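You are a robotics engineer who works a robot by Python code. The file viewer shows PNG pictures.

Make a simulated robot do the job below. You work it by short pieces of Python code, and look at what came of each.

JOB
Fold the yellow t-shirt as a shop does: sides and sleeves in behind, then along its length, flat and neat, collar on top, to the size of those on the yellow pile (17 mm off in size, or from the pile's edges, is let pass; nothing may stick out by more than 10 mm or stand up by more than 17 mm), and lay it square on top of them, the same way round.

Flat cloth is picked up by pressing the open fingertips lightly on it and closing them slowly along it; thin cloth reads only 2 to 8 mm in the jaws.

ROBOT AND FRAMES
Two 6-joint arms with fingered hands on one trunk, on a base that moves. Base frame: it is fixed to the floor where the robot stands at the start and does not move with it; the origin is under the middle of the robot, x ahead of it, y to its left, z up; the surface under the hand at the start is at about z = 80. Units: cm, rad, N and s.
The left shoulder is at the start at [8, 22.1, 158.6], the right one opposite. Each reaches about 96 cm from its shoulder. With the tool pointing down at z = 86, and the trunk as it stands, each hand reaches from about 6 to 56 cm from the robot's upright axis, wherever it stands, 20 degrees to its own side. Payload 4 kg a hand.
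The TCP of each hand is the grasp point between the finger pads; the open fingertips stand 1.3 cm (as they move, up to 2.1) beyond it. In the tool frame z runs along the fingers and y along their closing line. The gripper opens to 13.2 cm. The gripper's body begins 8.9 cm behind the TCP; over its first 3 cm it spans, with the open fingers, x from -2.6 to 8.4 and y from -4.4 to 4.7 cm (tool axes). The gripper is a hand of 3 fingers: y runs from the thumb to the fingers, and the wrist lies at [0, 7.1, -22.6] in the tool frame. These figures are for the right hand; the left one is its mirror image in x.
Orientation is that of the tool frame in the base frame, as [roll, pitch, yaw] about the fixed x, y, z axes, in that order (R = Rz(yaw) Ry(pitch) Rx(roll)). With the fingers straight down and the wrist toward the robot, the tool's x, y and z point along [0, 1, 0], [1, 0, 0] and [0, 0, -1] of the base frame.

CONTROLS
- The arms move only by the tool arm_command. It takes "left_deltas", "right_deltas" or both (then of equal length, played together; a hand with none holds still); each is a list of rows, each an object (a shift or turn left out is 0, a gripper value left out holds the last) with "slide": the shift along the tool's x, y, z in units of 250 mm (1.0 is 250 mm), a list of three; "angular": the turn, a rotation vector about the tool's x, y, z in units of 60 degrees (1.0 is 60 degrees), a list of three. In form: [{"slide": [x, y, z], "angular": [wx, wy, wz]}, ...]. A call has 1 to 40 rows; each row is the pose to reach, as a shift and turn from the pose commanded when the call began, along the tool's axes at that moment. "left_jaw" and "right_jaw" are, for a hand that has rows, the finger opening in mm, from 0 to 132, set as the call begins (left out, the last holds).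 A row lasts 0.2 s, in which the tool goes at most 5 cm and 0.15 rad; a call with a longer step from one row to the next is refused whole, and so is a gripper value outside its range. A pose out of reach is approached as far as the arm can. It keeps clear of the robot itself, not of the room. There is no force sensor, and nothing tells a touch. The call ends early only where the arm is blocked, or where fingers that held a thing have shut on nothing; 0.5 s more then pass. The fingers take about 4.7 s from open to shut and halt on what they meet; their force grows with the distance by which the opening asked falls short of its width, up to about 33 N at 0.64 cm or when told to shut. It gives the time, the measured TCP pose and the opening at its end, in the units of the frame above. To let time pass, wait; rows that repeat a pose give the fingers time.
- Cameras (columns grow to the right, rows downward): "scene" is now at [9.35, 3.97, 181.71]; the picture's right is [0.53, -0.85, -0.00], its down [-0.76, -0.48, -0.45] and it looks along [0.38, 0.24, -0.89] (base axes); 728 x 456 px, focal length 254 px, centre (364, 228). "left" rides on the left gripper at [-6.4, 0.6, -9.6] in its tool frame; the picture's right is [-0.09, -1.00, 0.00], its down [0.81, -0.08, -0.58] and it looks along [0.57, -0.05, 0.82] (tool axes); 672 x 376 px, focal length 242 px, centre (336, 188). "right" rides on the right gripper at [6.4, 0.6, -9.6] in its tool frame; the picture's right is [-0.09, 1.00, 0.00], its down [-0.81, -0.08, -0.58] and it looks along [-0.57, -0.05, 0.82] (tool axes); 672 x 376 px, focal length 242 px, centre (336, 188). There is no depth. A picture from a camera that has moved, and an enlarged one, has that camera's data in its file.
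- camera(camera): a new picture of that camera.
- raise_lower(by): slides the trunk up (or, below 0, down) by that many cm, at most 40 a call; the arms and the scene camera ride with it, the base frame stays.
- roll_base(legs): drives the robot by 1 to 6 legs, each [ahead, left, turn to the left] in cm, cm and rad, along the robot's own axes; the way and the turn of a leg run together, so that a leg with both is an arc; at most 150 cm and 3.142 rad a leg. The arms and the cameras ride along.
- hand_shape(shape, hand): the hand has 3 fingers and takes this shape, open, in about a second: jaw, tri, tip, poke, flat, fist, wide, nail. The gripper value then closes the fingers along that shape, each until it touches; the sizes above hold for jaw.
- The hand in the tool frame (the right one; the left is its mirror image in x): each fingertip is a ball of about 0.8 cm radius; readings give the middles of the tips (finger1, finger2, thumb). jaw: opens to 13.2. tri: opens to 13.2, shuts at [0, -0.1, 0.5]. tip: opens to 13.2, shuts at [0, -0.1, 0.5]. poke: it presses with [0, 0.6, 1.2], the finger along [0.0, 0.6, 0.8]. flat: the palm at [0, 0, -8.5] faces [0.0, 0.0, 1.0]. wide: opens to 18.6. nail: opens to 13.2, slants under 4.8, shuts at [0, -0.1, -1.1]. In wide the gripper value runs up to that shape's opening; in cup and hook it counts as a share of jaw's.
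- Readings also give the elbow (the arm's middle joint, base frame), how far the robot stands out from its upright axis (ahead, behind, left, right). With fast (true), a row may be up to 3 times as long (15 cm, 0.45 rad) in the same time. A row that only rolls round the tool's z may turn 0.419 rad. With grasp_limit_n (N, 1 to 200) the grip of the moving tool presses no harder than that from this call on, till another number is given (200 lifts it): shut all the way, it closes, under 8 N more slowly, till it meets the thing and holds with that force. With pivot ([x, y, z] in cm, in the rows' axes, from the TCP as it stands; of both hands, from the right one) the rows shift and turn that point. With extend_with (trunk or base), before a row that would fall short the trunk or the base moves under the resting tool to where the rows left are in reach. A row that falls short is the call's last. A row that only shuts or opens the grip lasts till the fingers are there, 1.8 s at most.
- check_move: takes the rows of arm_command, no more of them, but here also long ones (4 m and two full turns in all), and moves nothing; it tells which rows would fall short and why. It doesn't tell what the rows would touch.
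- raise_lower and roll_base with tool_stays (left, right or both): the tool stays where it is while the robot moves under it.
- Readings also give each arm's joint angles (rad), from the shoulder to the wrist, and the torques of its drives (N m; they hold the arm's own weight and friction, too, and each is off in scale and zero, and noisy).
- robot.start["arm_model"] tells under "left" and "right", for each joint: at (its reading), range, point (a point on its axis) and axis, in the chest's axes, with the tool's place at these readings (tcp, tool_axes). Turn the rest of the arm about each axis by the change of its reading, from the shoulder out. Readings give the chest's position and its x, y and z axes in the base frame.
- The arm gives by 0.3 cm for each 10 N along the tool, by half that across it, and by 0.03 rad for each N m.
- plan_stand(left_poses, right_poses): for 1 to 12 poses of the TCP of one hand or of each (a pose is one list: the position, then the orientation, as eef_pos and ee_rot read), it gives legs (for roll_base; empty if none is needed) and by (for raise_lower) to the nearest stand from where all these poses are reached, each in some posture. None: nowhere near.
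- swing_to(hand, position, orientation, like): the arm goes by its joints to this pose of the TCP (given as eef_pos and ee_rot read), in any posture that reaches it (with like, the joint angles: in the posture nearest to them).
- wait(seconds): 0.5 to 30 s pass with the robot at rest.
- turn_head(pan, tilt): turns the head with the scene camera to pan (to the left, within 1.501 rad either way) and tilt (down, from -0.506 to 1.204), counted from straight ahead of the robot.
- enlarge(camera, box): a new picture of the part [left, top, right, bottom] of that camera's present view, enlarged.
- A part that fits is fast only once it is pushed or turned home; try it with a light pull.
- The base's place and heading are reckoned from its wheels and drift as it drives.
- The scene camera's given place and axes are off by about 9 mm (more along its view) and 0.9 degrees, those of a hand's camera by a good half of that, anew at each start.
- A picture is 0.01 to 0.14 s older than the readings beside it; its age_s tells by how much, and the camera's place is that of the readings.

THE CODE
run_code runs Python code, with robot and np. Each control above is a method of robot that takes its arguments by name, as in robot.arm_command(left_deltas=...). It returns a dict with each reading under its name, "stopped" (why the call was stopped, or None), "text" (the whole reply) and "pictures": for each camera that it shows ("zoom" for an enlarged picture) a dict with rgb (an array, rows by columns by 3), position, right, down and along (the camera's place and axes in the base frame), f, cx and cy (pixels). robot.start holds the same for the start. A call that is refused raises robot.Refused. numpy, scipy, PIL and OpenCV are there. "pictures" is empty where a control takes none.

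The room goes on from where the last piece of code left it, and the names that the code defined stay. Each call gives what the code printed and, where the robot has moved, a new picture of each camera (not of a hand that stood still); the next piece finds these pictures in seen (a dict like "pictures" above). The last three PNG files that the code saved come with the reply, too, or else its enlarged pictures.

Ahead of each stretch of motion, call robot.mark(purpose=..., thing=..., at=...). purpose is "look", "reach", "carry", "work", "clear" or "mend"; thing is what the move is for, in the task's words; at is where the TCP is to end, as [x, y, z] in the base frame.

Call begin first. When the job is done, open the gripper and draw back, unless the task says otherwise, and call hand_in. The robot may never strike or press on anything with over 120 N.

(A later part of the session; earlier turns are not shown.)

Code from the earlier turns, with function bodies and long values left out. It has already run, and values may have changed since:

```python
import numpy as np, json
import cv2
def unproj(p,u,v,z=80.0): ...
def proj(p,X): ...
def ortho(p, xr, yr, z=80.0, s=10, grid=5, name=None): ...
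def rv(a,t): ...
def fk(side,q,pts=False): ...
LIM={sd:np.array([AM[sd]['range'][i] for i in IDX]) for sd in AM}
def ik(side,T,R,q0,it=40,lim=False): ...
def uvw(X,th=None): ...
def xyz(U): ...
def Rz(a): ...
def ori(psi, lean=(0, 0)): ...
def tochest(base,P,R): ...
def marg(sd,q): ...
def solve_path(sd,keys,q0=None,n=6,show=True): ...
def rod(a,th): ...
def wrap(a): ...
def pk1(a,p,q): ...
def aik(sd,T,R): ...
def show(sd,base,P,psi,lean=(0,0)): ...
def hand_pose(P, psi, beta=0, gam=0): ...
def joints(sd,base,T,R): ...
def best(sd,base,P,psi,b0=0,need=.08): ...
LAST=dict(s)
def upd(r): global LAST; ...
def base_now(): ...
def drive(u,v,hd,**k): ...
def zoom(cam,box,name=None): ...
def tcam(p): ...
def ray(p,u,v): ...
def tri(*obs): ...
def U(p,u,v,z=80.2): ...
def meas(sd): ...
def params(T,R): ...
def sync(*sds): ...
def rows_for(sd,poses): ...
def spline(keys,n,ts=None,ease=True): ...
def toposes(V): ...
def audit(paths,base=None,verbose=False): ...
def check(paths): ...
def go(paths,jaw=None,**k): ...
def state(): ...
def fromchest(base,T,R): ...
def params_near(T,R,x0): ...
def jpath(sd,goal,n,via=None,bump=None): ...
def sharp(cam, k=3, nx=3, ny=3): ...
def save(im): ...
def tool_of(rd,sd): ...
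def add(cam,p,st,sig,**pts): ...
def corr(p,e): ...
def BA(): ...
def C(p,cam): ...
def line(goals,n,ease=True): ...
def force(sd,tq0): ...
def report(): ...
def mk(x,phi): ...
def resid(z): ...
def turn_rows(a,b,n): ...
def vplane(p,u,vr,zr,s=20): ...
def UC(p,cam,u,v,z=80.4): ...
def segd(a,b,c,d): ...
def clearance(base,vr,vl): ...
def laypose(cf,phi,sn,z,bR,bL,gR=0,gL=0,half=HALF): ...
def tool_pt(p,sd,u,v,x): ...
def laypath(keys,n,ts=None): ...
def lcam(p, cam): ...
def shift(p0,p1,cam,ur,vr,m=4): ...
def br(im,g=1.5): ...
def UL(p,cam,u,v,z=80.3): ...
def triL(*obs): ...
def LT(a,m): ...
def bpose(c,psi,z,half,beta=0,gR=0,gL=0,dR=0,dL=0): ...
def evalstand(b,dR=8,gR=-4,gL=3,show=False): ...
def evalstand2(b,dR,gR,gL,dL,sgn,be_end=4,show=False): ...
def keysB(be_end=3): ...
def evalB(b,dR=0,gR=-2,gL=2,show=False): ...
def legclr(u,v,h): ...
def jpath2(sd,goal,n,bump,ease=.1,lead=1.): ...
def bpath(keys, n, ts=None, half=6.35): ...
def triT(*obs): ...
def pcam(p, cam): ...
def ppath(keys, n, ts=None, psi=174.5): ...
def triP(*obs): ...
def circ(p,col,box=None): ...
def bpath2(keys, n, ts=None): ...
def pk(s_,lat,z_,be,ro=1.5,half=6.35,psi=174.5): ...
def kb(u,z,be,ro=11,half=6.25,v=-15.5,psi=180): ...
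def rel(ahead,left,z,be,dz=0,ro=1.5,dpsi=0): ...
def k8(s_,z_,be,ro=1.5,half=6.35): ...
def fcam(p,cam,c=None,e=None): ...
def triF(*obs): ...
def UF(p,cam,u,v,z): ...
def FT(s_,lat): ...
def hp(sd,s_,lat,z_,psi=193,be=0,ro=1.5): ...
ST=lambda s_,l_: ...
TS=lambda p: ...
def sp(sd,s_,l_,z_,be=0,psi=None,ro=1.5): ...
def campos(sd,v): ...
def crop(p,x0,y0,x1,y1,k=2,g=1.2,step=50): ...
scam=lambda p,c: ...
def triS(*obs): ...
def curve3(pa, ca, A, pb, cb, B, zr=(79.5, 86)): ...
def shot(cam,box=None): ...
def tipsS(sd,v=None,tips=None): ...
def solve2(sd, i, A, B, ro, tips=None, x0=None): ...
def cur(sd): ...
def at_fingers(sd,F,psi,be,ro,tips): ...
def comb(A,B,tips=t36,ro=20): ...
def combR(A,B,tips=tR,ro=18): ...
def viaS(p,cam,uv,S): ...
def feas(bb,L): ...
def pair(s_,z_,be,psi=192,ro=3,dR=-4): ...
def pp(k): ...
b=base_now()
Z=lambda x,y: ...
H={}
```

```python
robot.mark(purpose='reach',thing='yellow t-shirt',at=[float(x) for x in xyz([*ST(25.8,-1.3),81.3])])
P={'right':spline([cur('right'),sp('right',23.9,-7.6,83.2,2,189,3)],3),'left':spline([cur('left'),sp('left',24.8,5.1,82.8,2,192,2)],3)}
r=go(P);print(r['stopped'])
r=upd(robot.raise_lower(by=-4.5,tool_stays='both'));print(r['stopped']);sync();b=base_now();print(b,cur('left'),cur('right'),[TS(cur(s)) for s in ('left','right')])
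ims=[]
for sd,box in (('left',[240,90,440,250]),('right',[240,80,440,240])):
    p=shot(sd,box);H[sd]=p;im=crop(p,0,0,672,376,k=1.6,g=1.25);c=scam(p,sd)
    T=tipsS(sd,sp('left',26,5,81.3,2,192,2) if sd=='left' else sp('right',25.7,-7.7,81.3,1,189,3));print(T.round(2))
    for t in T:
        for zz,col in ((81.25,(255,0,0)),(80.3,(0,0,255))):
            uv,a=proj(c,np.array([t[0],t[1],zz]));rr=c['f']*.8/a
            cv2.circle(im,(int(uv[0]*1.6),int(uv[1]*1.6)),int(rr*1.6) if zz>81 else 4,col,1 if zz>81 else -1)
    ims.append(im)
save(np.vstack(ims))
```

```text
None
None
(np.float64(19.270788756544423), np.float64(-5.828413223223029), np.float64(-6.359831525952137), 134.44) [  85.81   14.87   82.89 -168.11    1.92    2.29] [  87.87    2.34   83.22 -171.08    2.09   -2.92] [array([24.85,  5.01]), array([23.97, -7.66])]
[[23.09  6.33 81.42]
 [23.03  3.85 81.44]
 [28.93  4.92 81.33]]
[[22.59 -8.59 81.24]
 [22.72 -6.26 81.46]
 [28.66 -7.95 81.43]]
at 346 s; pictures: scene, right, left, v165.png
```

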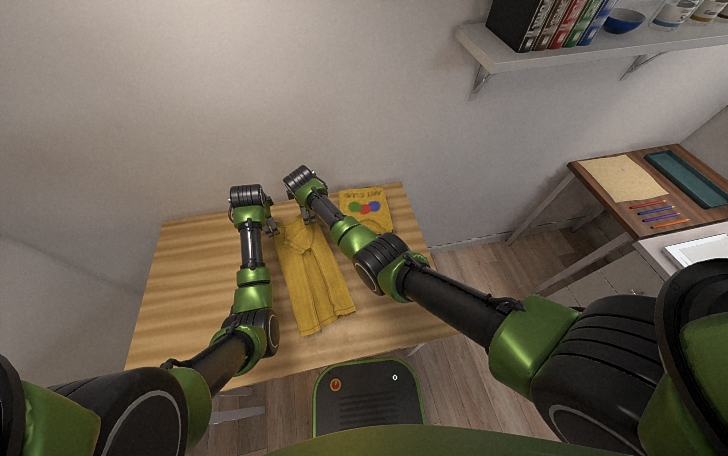

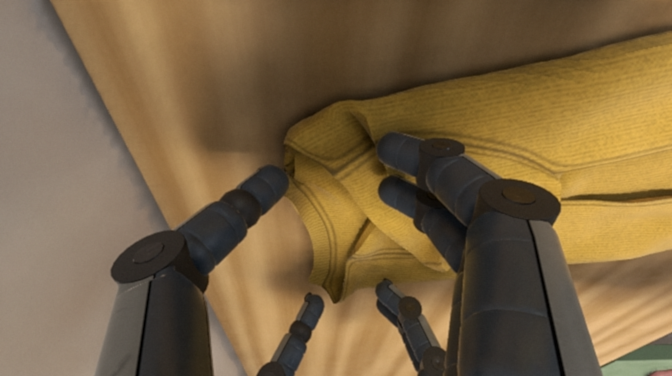

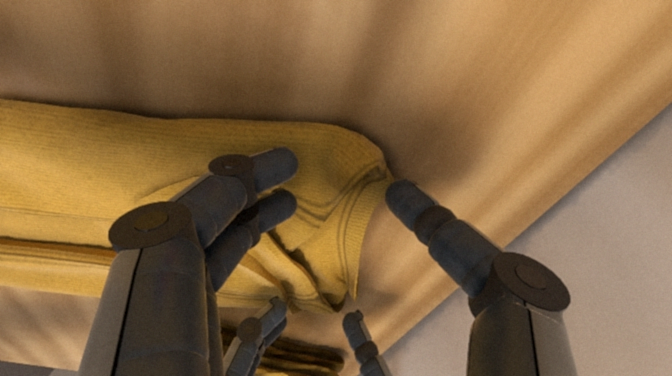

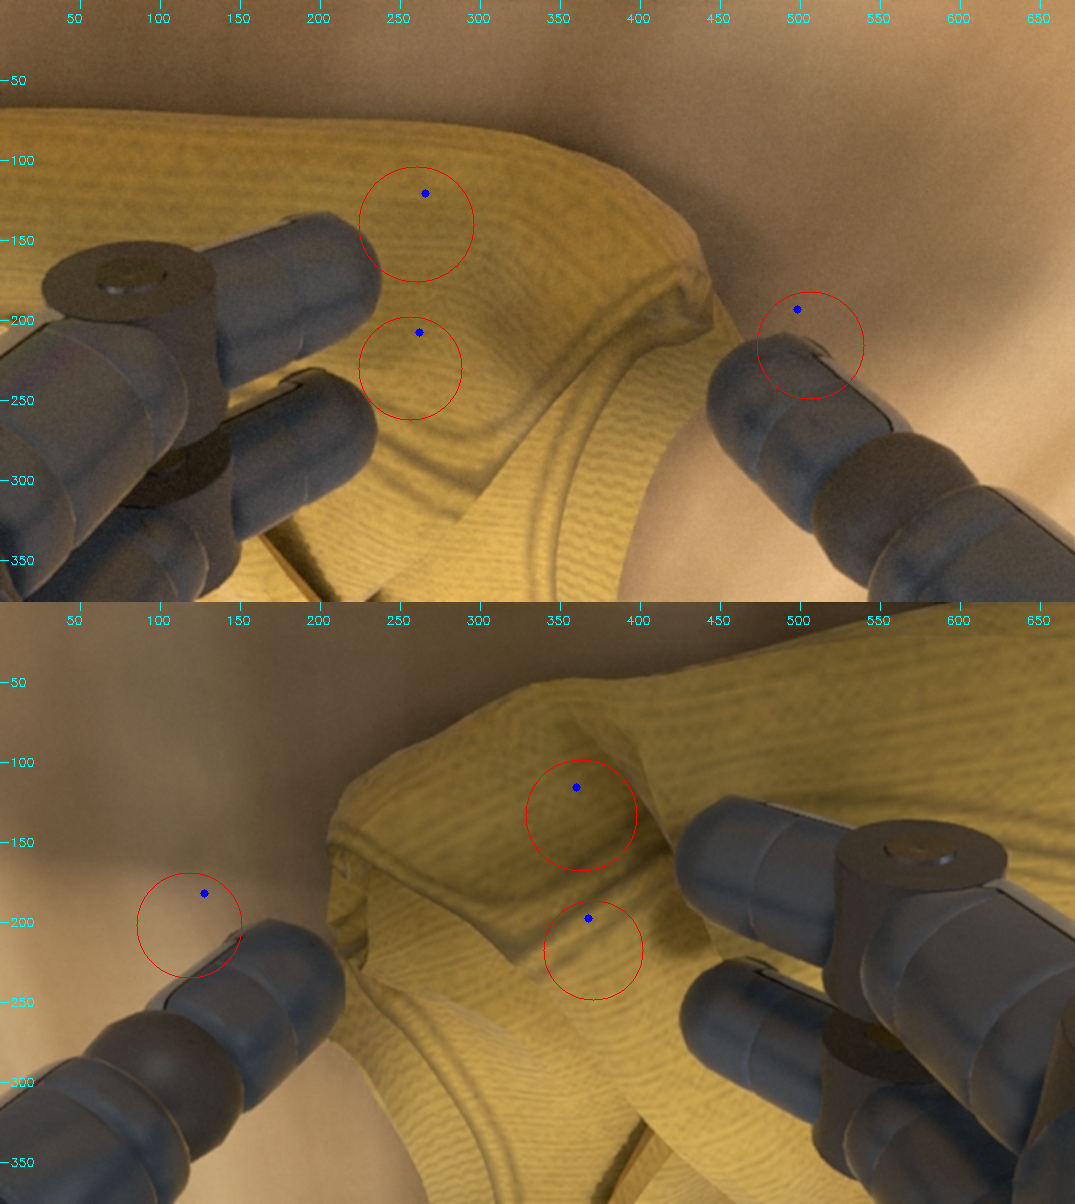

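```python
TQ0={sd:np.array(LAST[sd+'_joint torques']) for sd in ('left','right')}
P={'right':spline([cur('right'),sp('right',25.2,-7.7,82.9,1.5,189,3),sp('right',25.5,-7.7,81.2,1.5,189,2.5)],6,[0,.45,1]),
   'left':spline([cur('left'),sp('left',25.8,5.0,82.6,2,192,2),sp('left',26.0,5.0,81.1,2,192,2)],6,[0,.45,1])}
audit(P);r=check(P);assert 'every row' in r['text']
r=go(P);print(r['stopped']);report();print(tipsS('left').round(2),tipsS('right').round(2))
```

```text
right n 6 step 0.66 cm 0.005 rad min marg 0.26 at 0 over 0.0 dq 0.07 end [-0.57  0.93  0.44 -0.24 -0.72 -2.69]
left n 6 step 0.58 cm 0.003 rad min marg 0.11 at 0 over 0.0 dq 0.02 end [ 0.09  0.35  1.43 -0.12 -1.14 -2.89]
every row is in reach
left fingertips at the last pose, as now bent (base frame): [[77.4, 35.6, 81.1], [78.5, 33.5, 81.2], [83.2, 37.2, 81.1]]
right fingertips at the last pose, as now bent (base frame): [[83.7, 22.0, 81.1], [82.8, 24.2, 81.3], [88.8, 25.5, 81.2]]
None
right cmd z 81.20 z 81.24 F 1.2 gap 4.24 [[1.19, 2.87, 0.56], [-1.22, 3.03, 0.51], [0.02, -3.02, 0.37]] [-0.39, 29.63, -0.14, 4.62, 0.01, 0.22, 0.02]
left cmd z 81.10 z 81.10 F 1.2 gap 4.29 [[-1.26, 2.89, 0.49], [1.22, 2.9, 0.56], [0.02, -2.98, 0.42]] [0.21, 14.57, -0.2, 6.17, -0.16, 0.63, 0.47]
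[[23.05  6.35 81.24]
 [22.98  3.87 81.24]
 [28.89  4.93 81.11]] [[22.56 -8.65 81.27]
 [22.59 -6.24 81.42]
 [28.53 -7.94 81.33]]
at 348 s; pictures: scene, right, left
```

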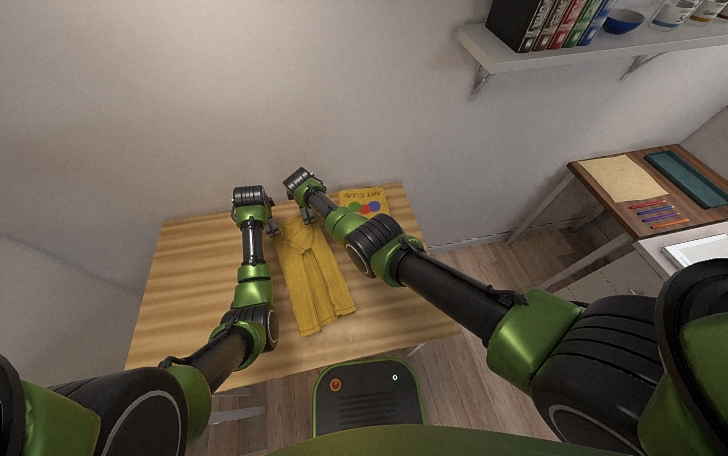

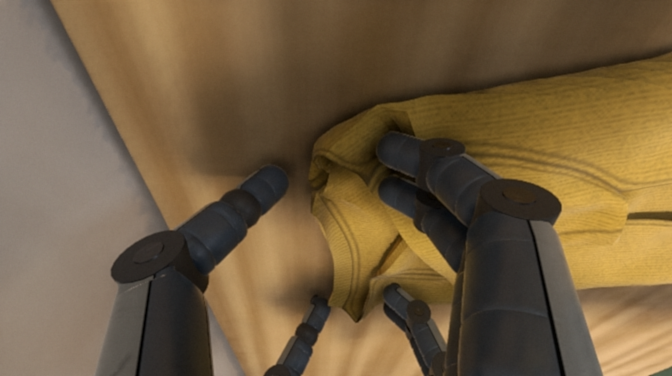

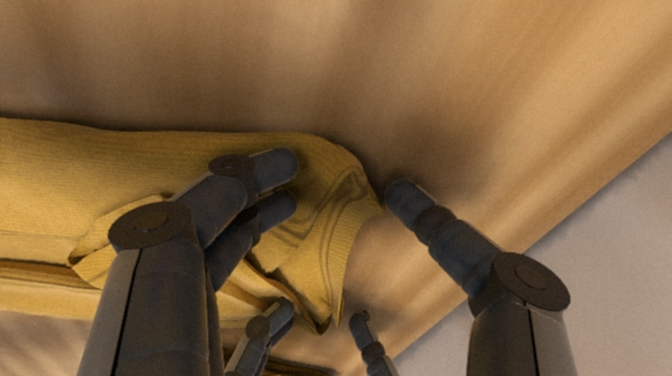

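```python
ims=[]
for sd,box,box2 in (('left',[250,110,430,240],[260,260,400,360]),('right',[250,90,430,230],[280,255,420,355])):
    p=shot(sd,box);H[sd]=p;q=shot(sd,box2);H[sd+'2']=q;ims.append(np.hstack([crop(p,0,0,672,376,k=1.3,g=1.25),crop(q,0,0,672,376,k=1.3,g=1.25)]))
save(np.vstack(ims))
```

```text
at 348 s; pictures: v166.png
```

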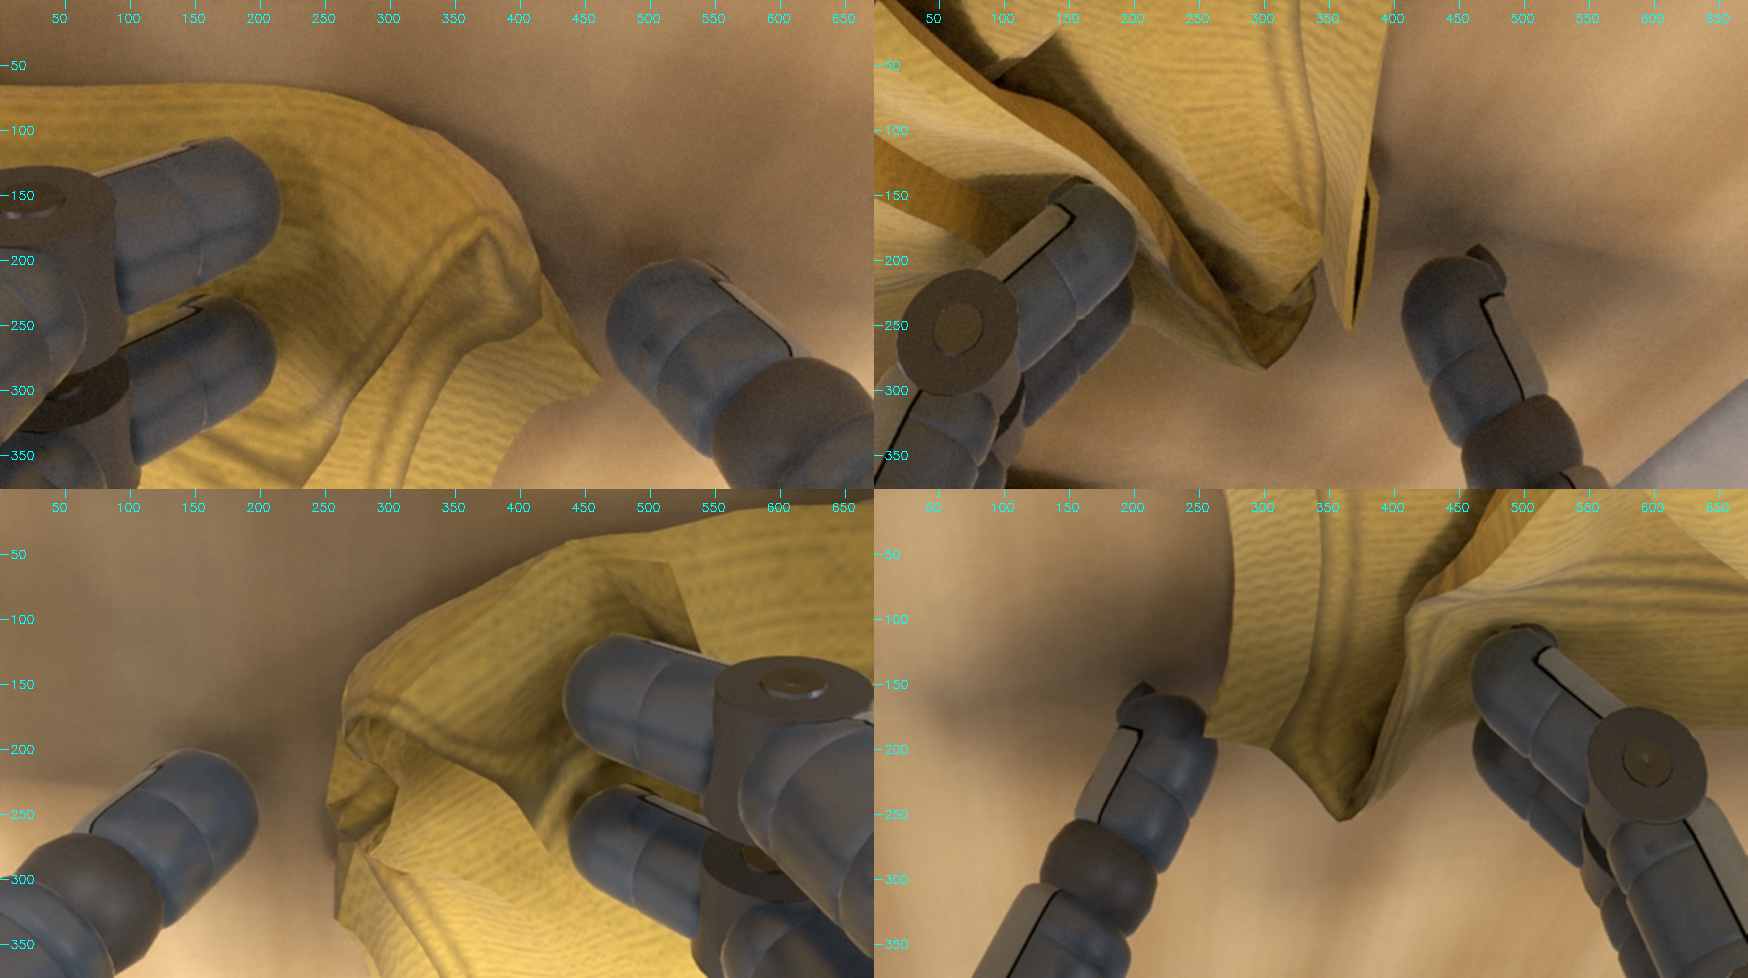

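```python
robot.mark(purpose='work',thing='yellow t-shirt',at=[float(x) for x in xyz([*ST(-13.5,-1.3),83.5])])
def hold(n,dz=0,sds=('left','right')):
    return {sd:np.array([cur(sd)+np.array([0,0,dz,0,0,0])]*n) for sd in sds}
r=go(hold(8,-0.04),jaw=0,grasp_limit_n=7);print(r['stopped']);report()
ims=[]
for sd,box,box2 in (('left',[250,110,430,240],[260,260,400,360]),('right',[250,110,430,240],[280,255,420,355])):
    p=shot(sd,box);H[sd]=p;q=shot(sd,box2);H[sd+'2']=q;ims.append(np.hstack([crop(p,0,0,672,376,k=1.3,g=1.25),crop(q,0,0,672,376,k=1.3,g=1.25)]))
save(np.vstack(ims))
```

```text
None
right cmd z 81.16 z 81.29 F 2.1 gap 0.0 [[1.2, 0.82, 0.52], [-1.21, 0.52, 0.7], [-0.01, -0.93, 0.52]] [0.17, 29.16, -0.19, 4.04, -0.1, 0.28, 0.01]
left cmd z 81.06 z 81.19 F 2.6 gap 0.0 [[-1.12, 0.47, 0.45], [1.27, 0.47, 0.6], [0.02, -1.18, 0.48]] [0.59, 13.12, -0.23, 5.67, -0.2, 0.65, 0.44]
at 352 s; pictures: scene, right, left, v167.png
```

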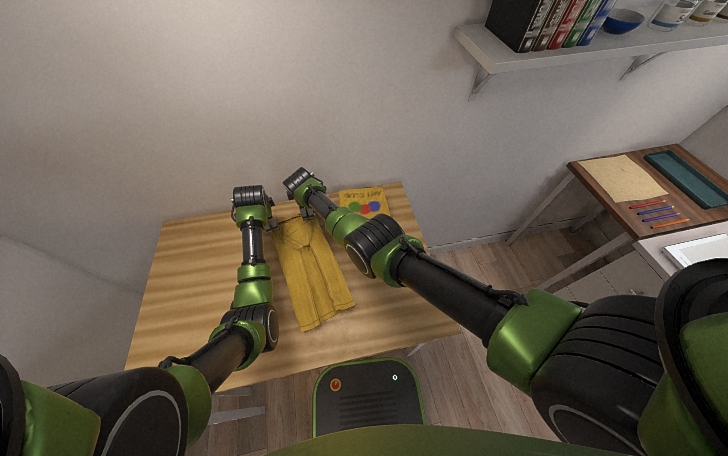

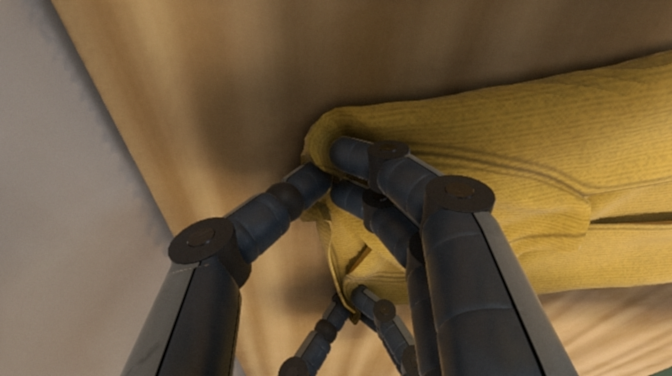

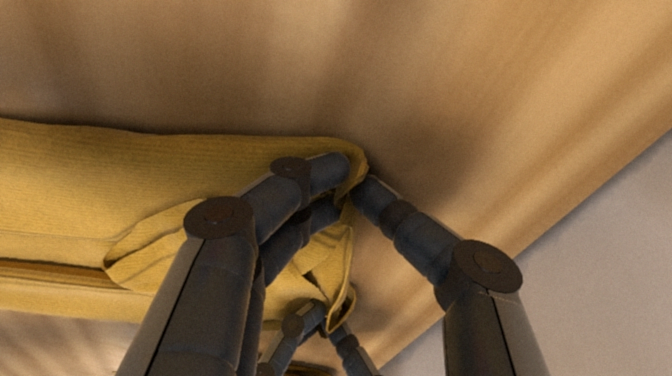

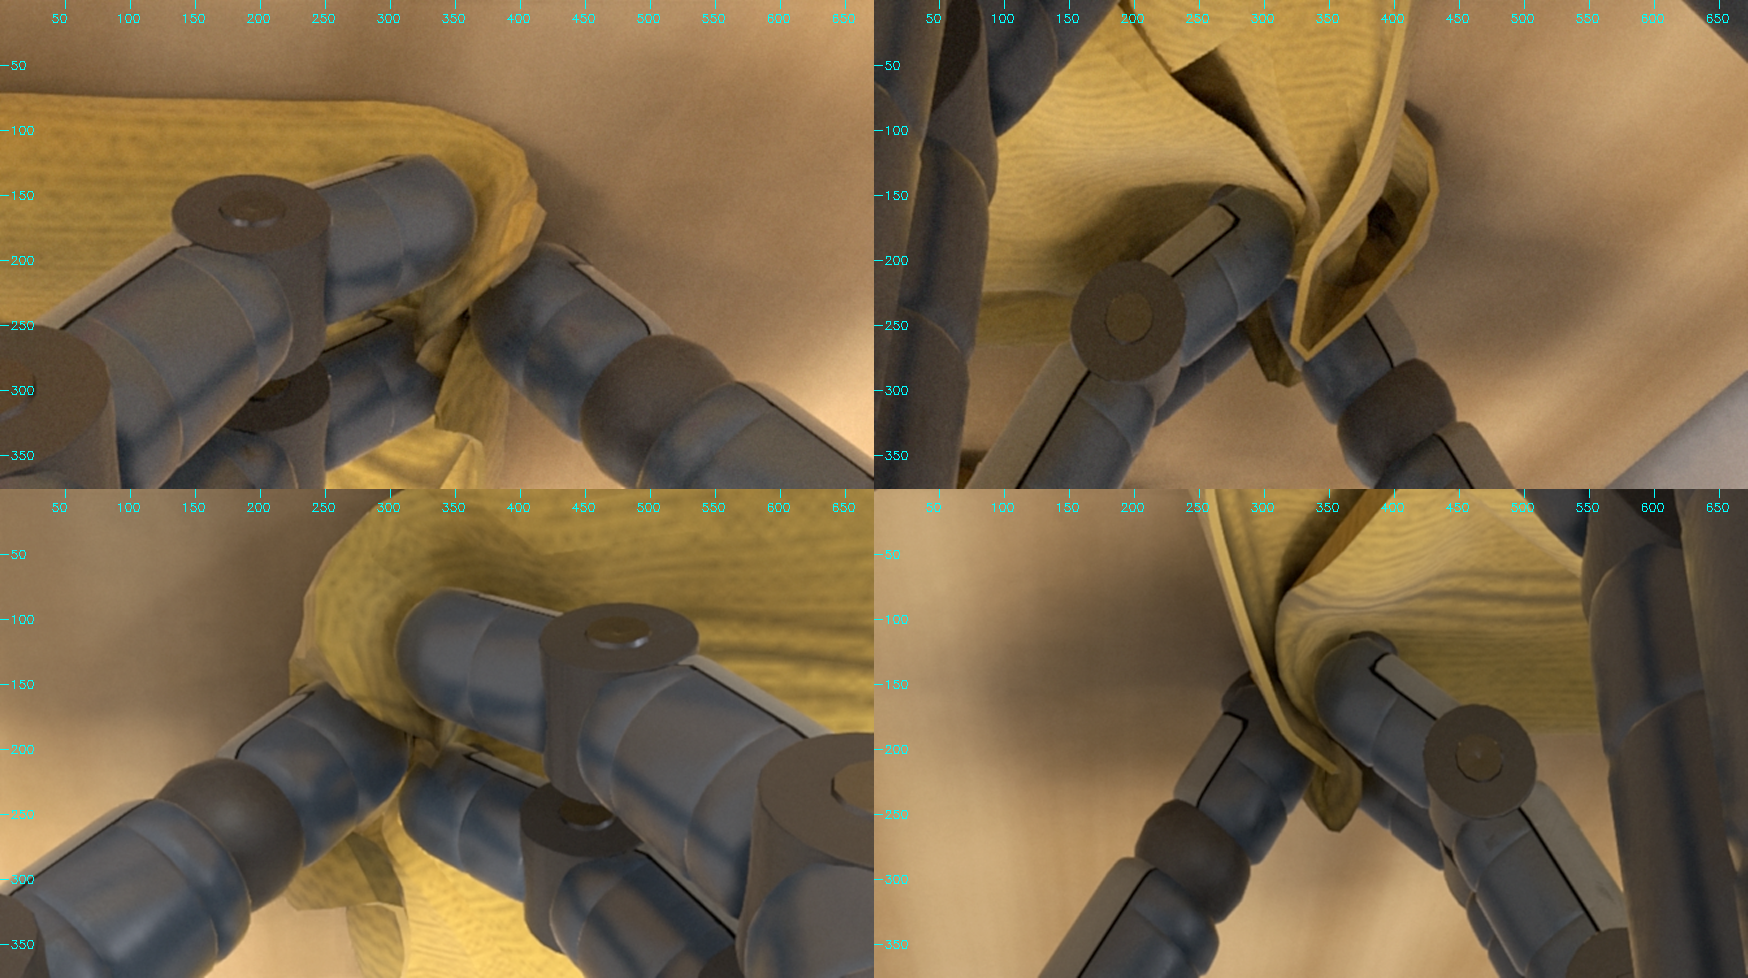

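```python
pS=shot('scene',[255,200,370,345])
a=ortho(scam(pS,'scene'),(-20,30),(-16,16),z=81,s=20,grid=2)
z=shot('scene',[262,205,332,265])
save(np.hstack([br(a,1.1),np.vstack([crop(z,0,0,728,456,k=1.5,g=1.2),np.zeros((316,1092,3),np.uint8)])]))
print('L tip',triS((H['left'],'left',337,330),(H['right2'],'right',358,215)))
print('R tip',triS((H['left2'],'left',332,275),(H['right'],'right',302,325)))
print(tipsS('left').round(2),tipsS('right').round(2))
```

```text
L tip (array([26.03,  4.05, 82.41]), 0.15)
R tip (array([26.13, -6.21, 82.98]), 0.17)
[[25.47  6.14 81.28]
 [25.41  3.75 81.2 ]
 [27.09  4.96 81.22]] [[24.59 -8.82 81.29]
 [25.07 -6.44 81.21]
 [26.43 -7.75 81.3 ]]
at 352 s; pictures: v168.png
```

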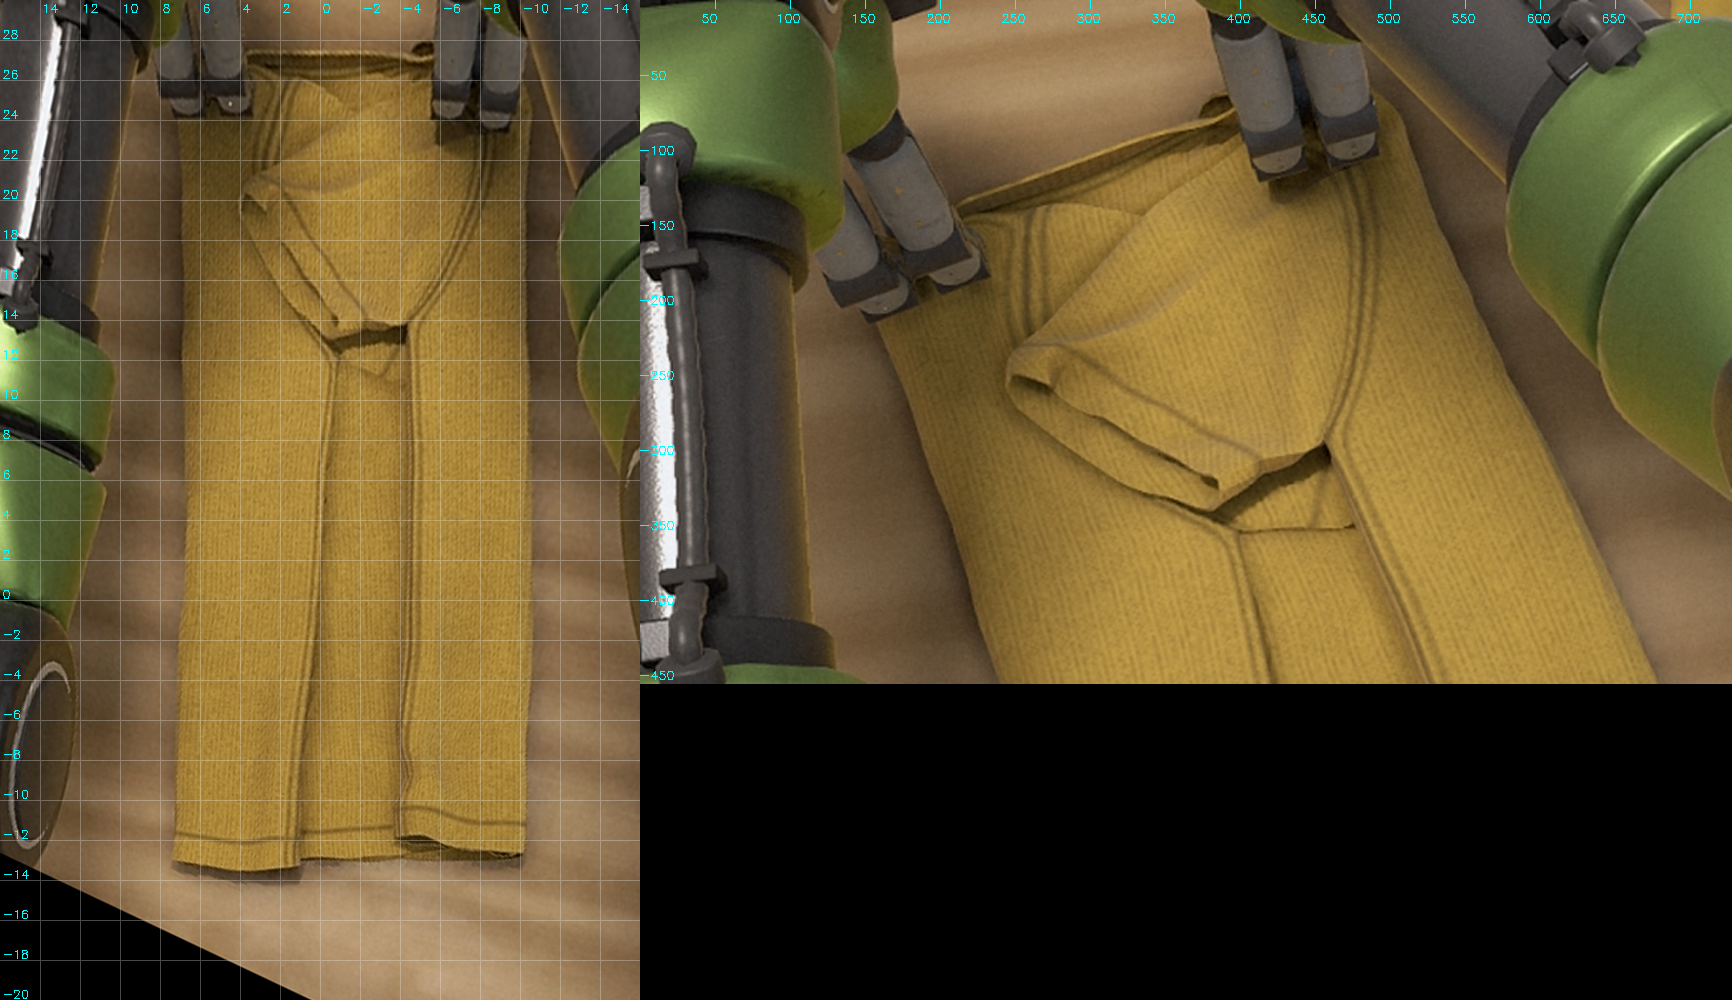

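```python
def pr(s_,z_,be,ds=0.25,psi=192,dl=0,ro=2.5):
    return (sp('left',s_+ds,5.0+dl,z_,be,psi,ro),sp('right',s_-ds,-7.7+dl,z_,be,psi-3,ro))
def ppath(keys,n,ts=None,ease=True):
    return {'left':spline([cur('left')]+[k[0] for k in keys],n,ts,ease),'right':spline([cur('right')]+[k[1] for k in keys],n,ts,ease)}
K=[pr(24.6,84.0,0),pr(20.5,88.0,-8),pr(14,89.3,-18,.15),pr(5,88.3,-26,0.0)]
P=ppath(K,14,[0,.2,.45,.7,1])
audit(P);print(feas(b,list(zip(P['left'],P['right']))[::3]));r=check(P);assert 'every row' in r['text']
r=go(P,jaw=0,grasp_limit_n=15);print(r['stopped']);report()
pS=shot('scene',[255,200,370,345])
a=ortho(scam(pS,'scene'),(-20,30),(-16,16),z=81,s=20,grid=2)
pL=shot('left');pR=shot('right')
save(np.hstack([br(a,1.1),np.vstack([cv2.resize(br(q['rgb'],1.25),(894,500),interpolation=cv2.INTER_CUBIC) for q in (pL,pR)])]))
```

```text
left n 14 step 3.12 cm 0.084 rad min marg 0.11 at 2 over 0.0 dq 0.14 end [-0.25 -0.42  2.31 -0.63 -0.9  -2.44]
right n 14 step 3.03 cm 0.084 rad min marg 0.25 at 5 over 0.0 dq 0.23 end [-0.79 -0.02  1.96 -0.56 -0.92 -2.53]
['14|R0.30,0.0|L0.11,0.0', '14|R0.26,0.0|L0.11,0.0', '14|R0.26,0.0|L0.15,0.0', '14|R0.36,0.0|L0.32,0.0', '13|R0.45,0.0|L0.26,0.0']
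every row is in reach
left fingertips at the last pose, as now bent (base frame): [[61.0, 27.0, 88.0], [62.1, 24.8, 88.0], [62.9, 26.6, 88.9]]
right fingertips at the last pose, as now bent (base frame): [[67.6, 13.5, 87.8], [66.9, 15.8, 87.9], [68.5, 15.2, 88.6]]
None
right cmd z 88.30 z 88.25 F 4.0 gap 0.0 [[1.18, 0.73, 0.55], [-1.22, 0.51, 0.58], [-0.08, -0.76, 0.53]] [-0.57, 12.68, -0.16, 5.05, -0.35, 0.43, 0.13]
left cmd z 88.30 z 88.32 F 1.1 gap 0.0 [[-1.2, 0.4, 0.47], [1.21, 0.37, 0.51], [-0.04, -0.99, 0.26]] [0.67, 1.13, -0.25, 6.95, -0.61, 1.04, 0.44]
at 356 s; pictures: scene, right, left, v169.png
```

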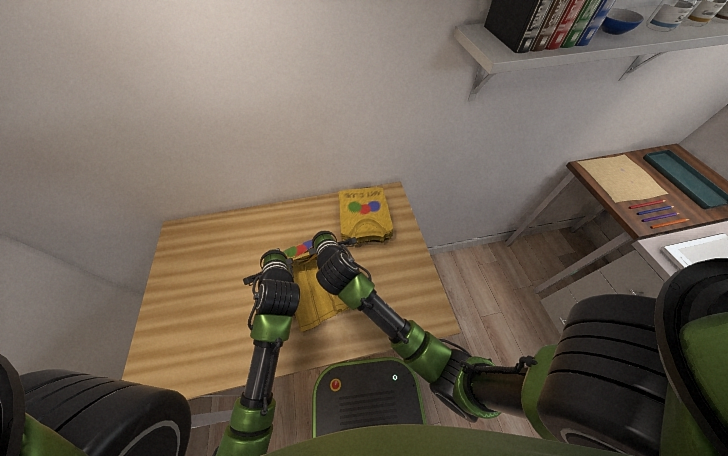

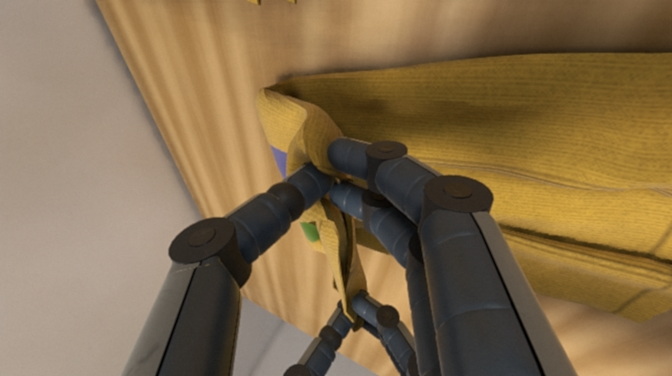

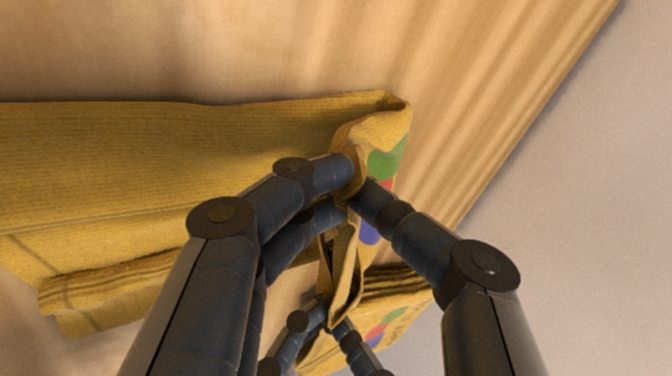

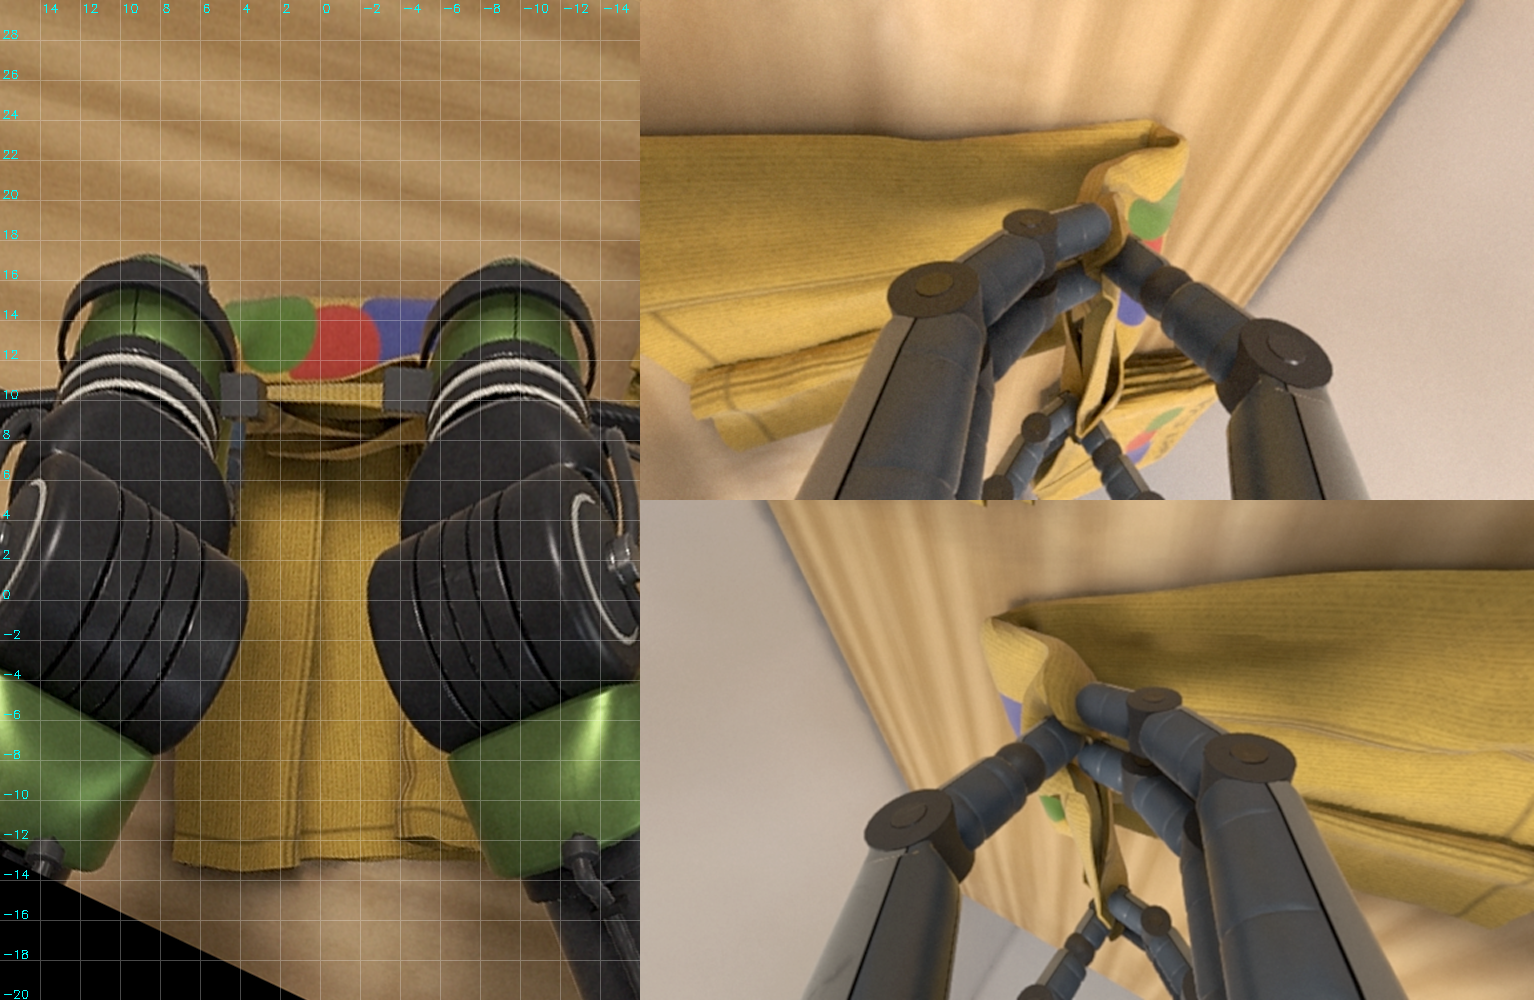

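```python
K=[pr(-2.5,86.6,-31,-.05,dl=0),pr(-8.5,85.1,-34,-.15,dl=.05),pr(-12.6,83.7,-35,-.2,dl=.1)]
P=ppath(K,10,[0,.38,.72,1])
audit(P);print(feas(b,list(zip(P['left'],P['right']))[::3]));r=check(P);assert 'every row' in r['text']
r=go(P);print(r['stopped']);report()
pS=shot('scene',[255,200,370,345])
a=ortho(scam(pS,'scene'),(-20,30),(-16,16),z=81.5,s=20,grid=2)
pL=shot('left');pR=shot('right')
save(np.hstack([br(a,1.1),np.vstack([cv2.resize(br(q['rgb'],1.25),(894,500),interpolation=cv2.INTER_CUBIC) for q in (pL,pR)])]))
```

```text
left n 10 step 3.02 cm 0.029 rad min marg 0.23 at 3 over 0.0 dq 0.23 end [-1.43 -0.72  2.25 -1.3  -1.7  -1.45]
right n 10 step 2.94 cm 0.029 rad min marg 0.43 at 7 over 0.0 dq 0.13 end [-1.24 -0.48  2.13 -1.19 -0.99 -1.82]
['13|R0.50,0.0|L0.24,0.0', '13|R0.49,0.0|L0.23,0.0', '13|R0.43,0.0|L0.28,0.0', '13|R0.43,0.0|L0.31,0.0']
every row is in reach
left fingertips at the last pose, as now bent (base frame): [[45.3, 19.0, 83.4], [46.3, 16.8, 83.5], [46.7, 18.3, 84.4]]
right fingertips at the last pose, as now bent (base frame): [[52.3, 5.6, 83.1], [51.5, 7.9, 83.2], [52.9, 7.2, 84.0]]
None
right cmd z 83.70 z 83.59 F 2.5 gap 0.0 [[1.18, 0.73, 0.55], [-1.22, 0.51, 0.58], [-0.08, -0.76, 0.53]] [-0.1, 0.71, -0.34, 5.03, -0.55, 0.15, 0.01]
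left cmd z 83.70 z 83.72 F -3.3 gap 0.0 [[-1.2, 0.4, 0.47], [1.21, 0.37, 0.51], [-0.04, -0.99, 0.26]] [0.9, -5.69, -0.28, 6.04, -1.16, 0.13, 0.48]
at 359 s; pictures: scene, right, left, v170.png
```

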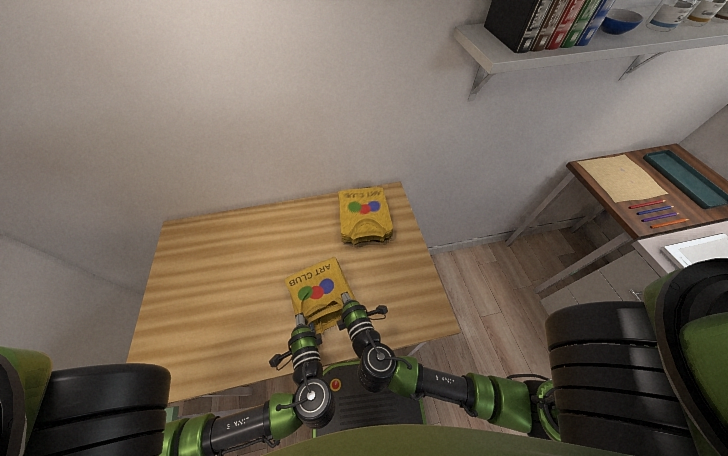

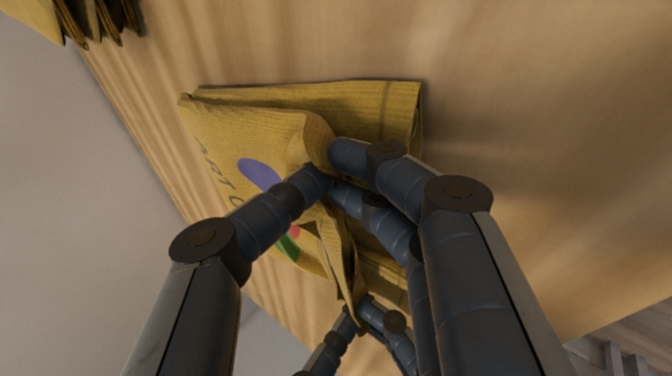

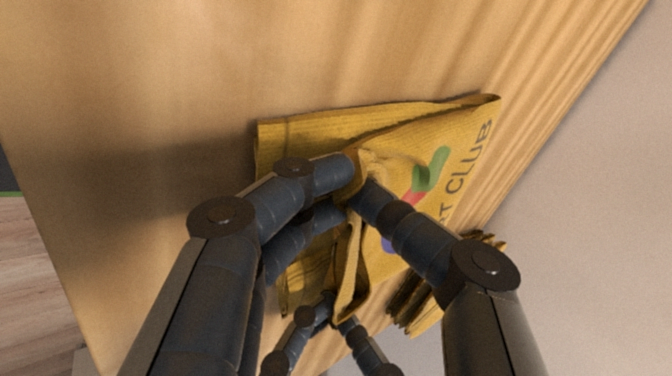

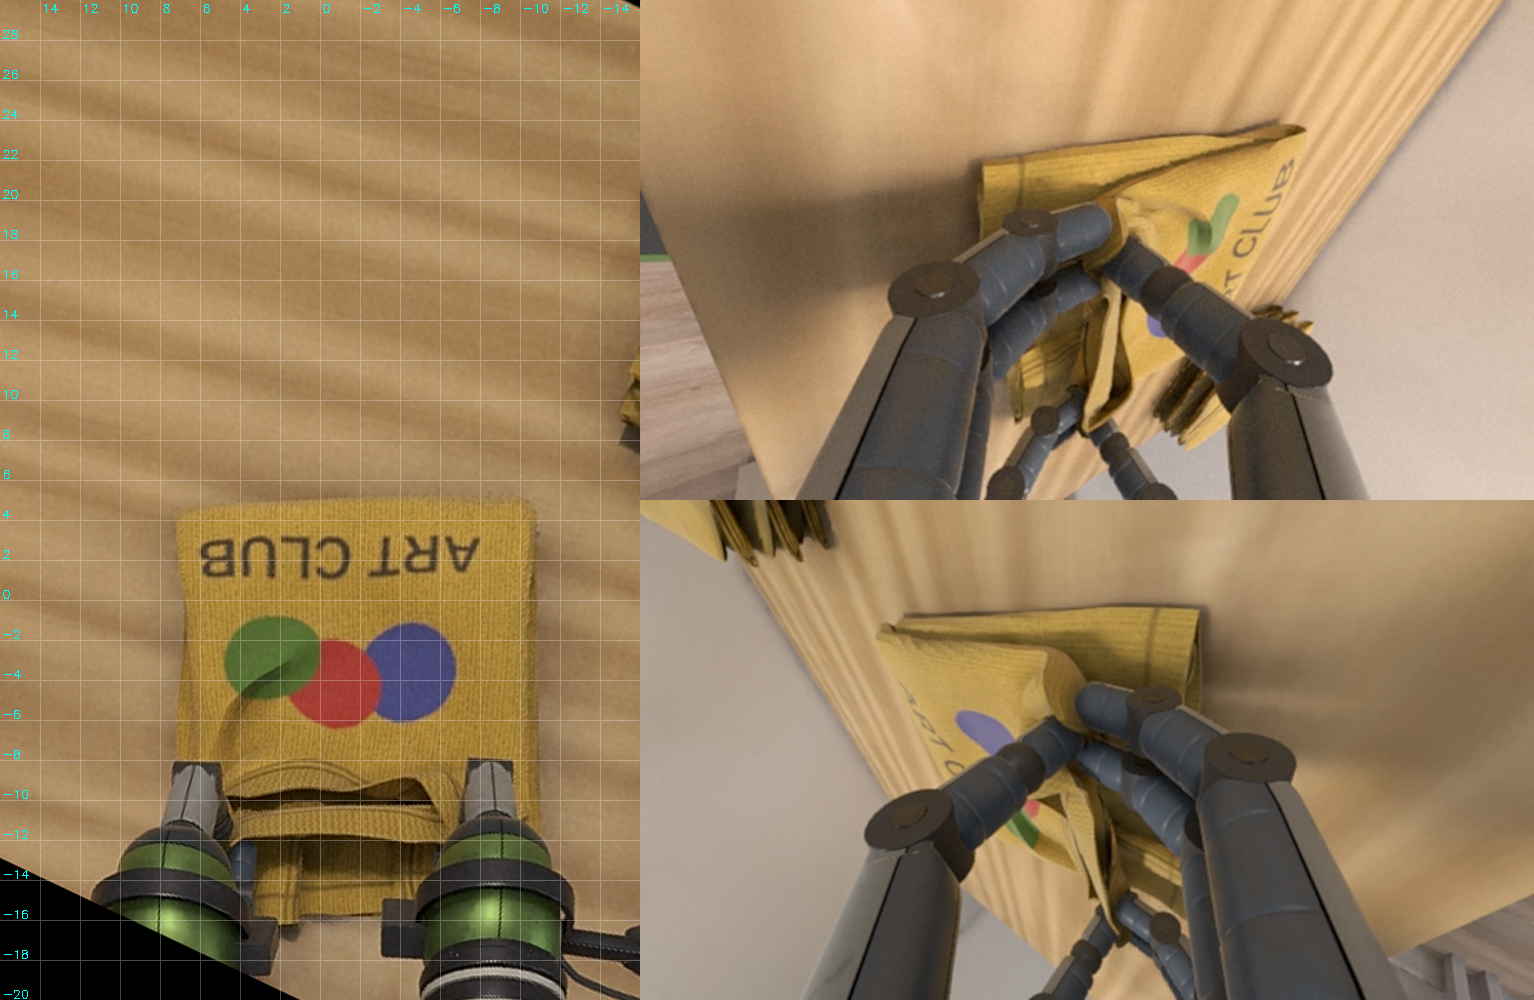

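```python
pS=shot('scene',[272,250,372,340]);pL=sharp('left');pR=sharp('right')
save(np.hstack([crop(pL,650,200,1650,1100,k=1,g=1.25,step=100),crop(pR,450,150,1450,1050,k=1,g=1.25,step=100)]))
save(crop(pS,100,0,620,456,k=2.2,g=1.15))
```

```text
at 359 s; pictures: v171.png, v172.png
```

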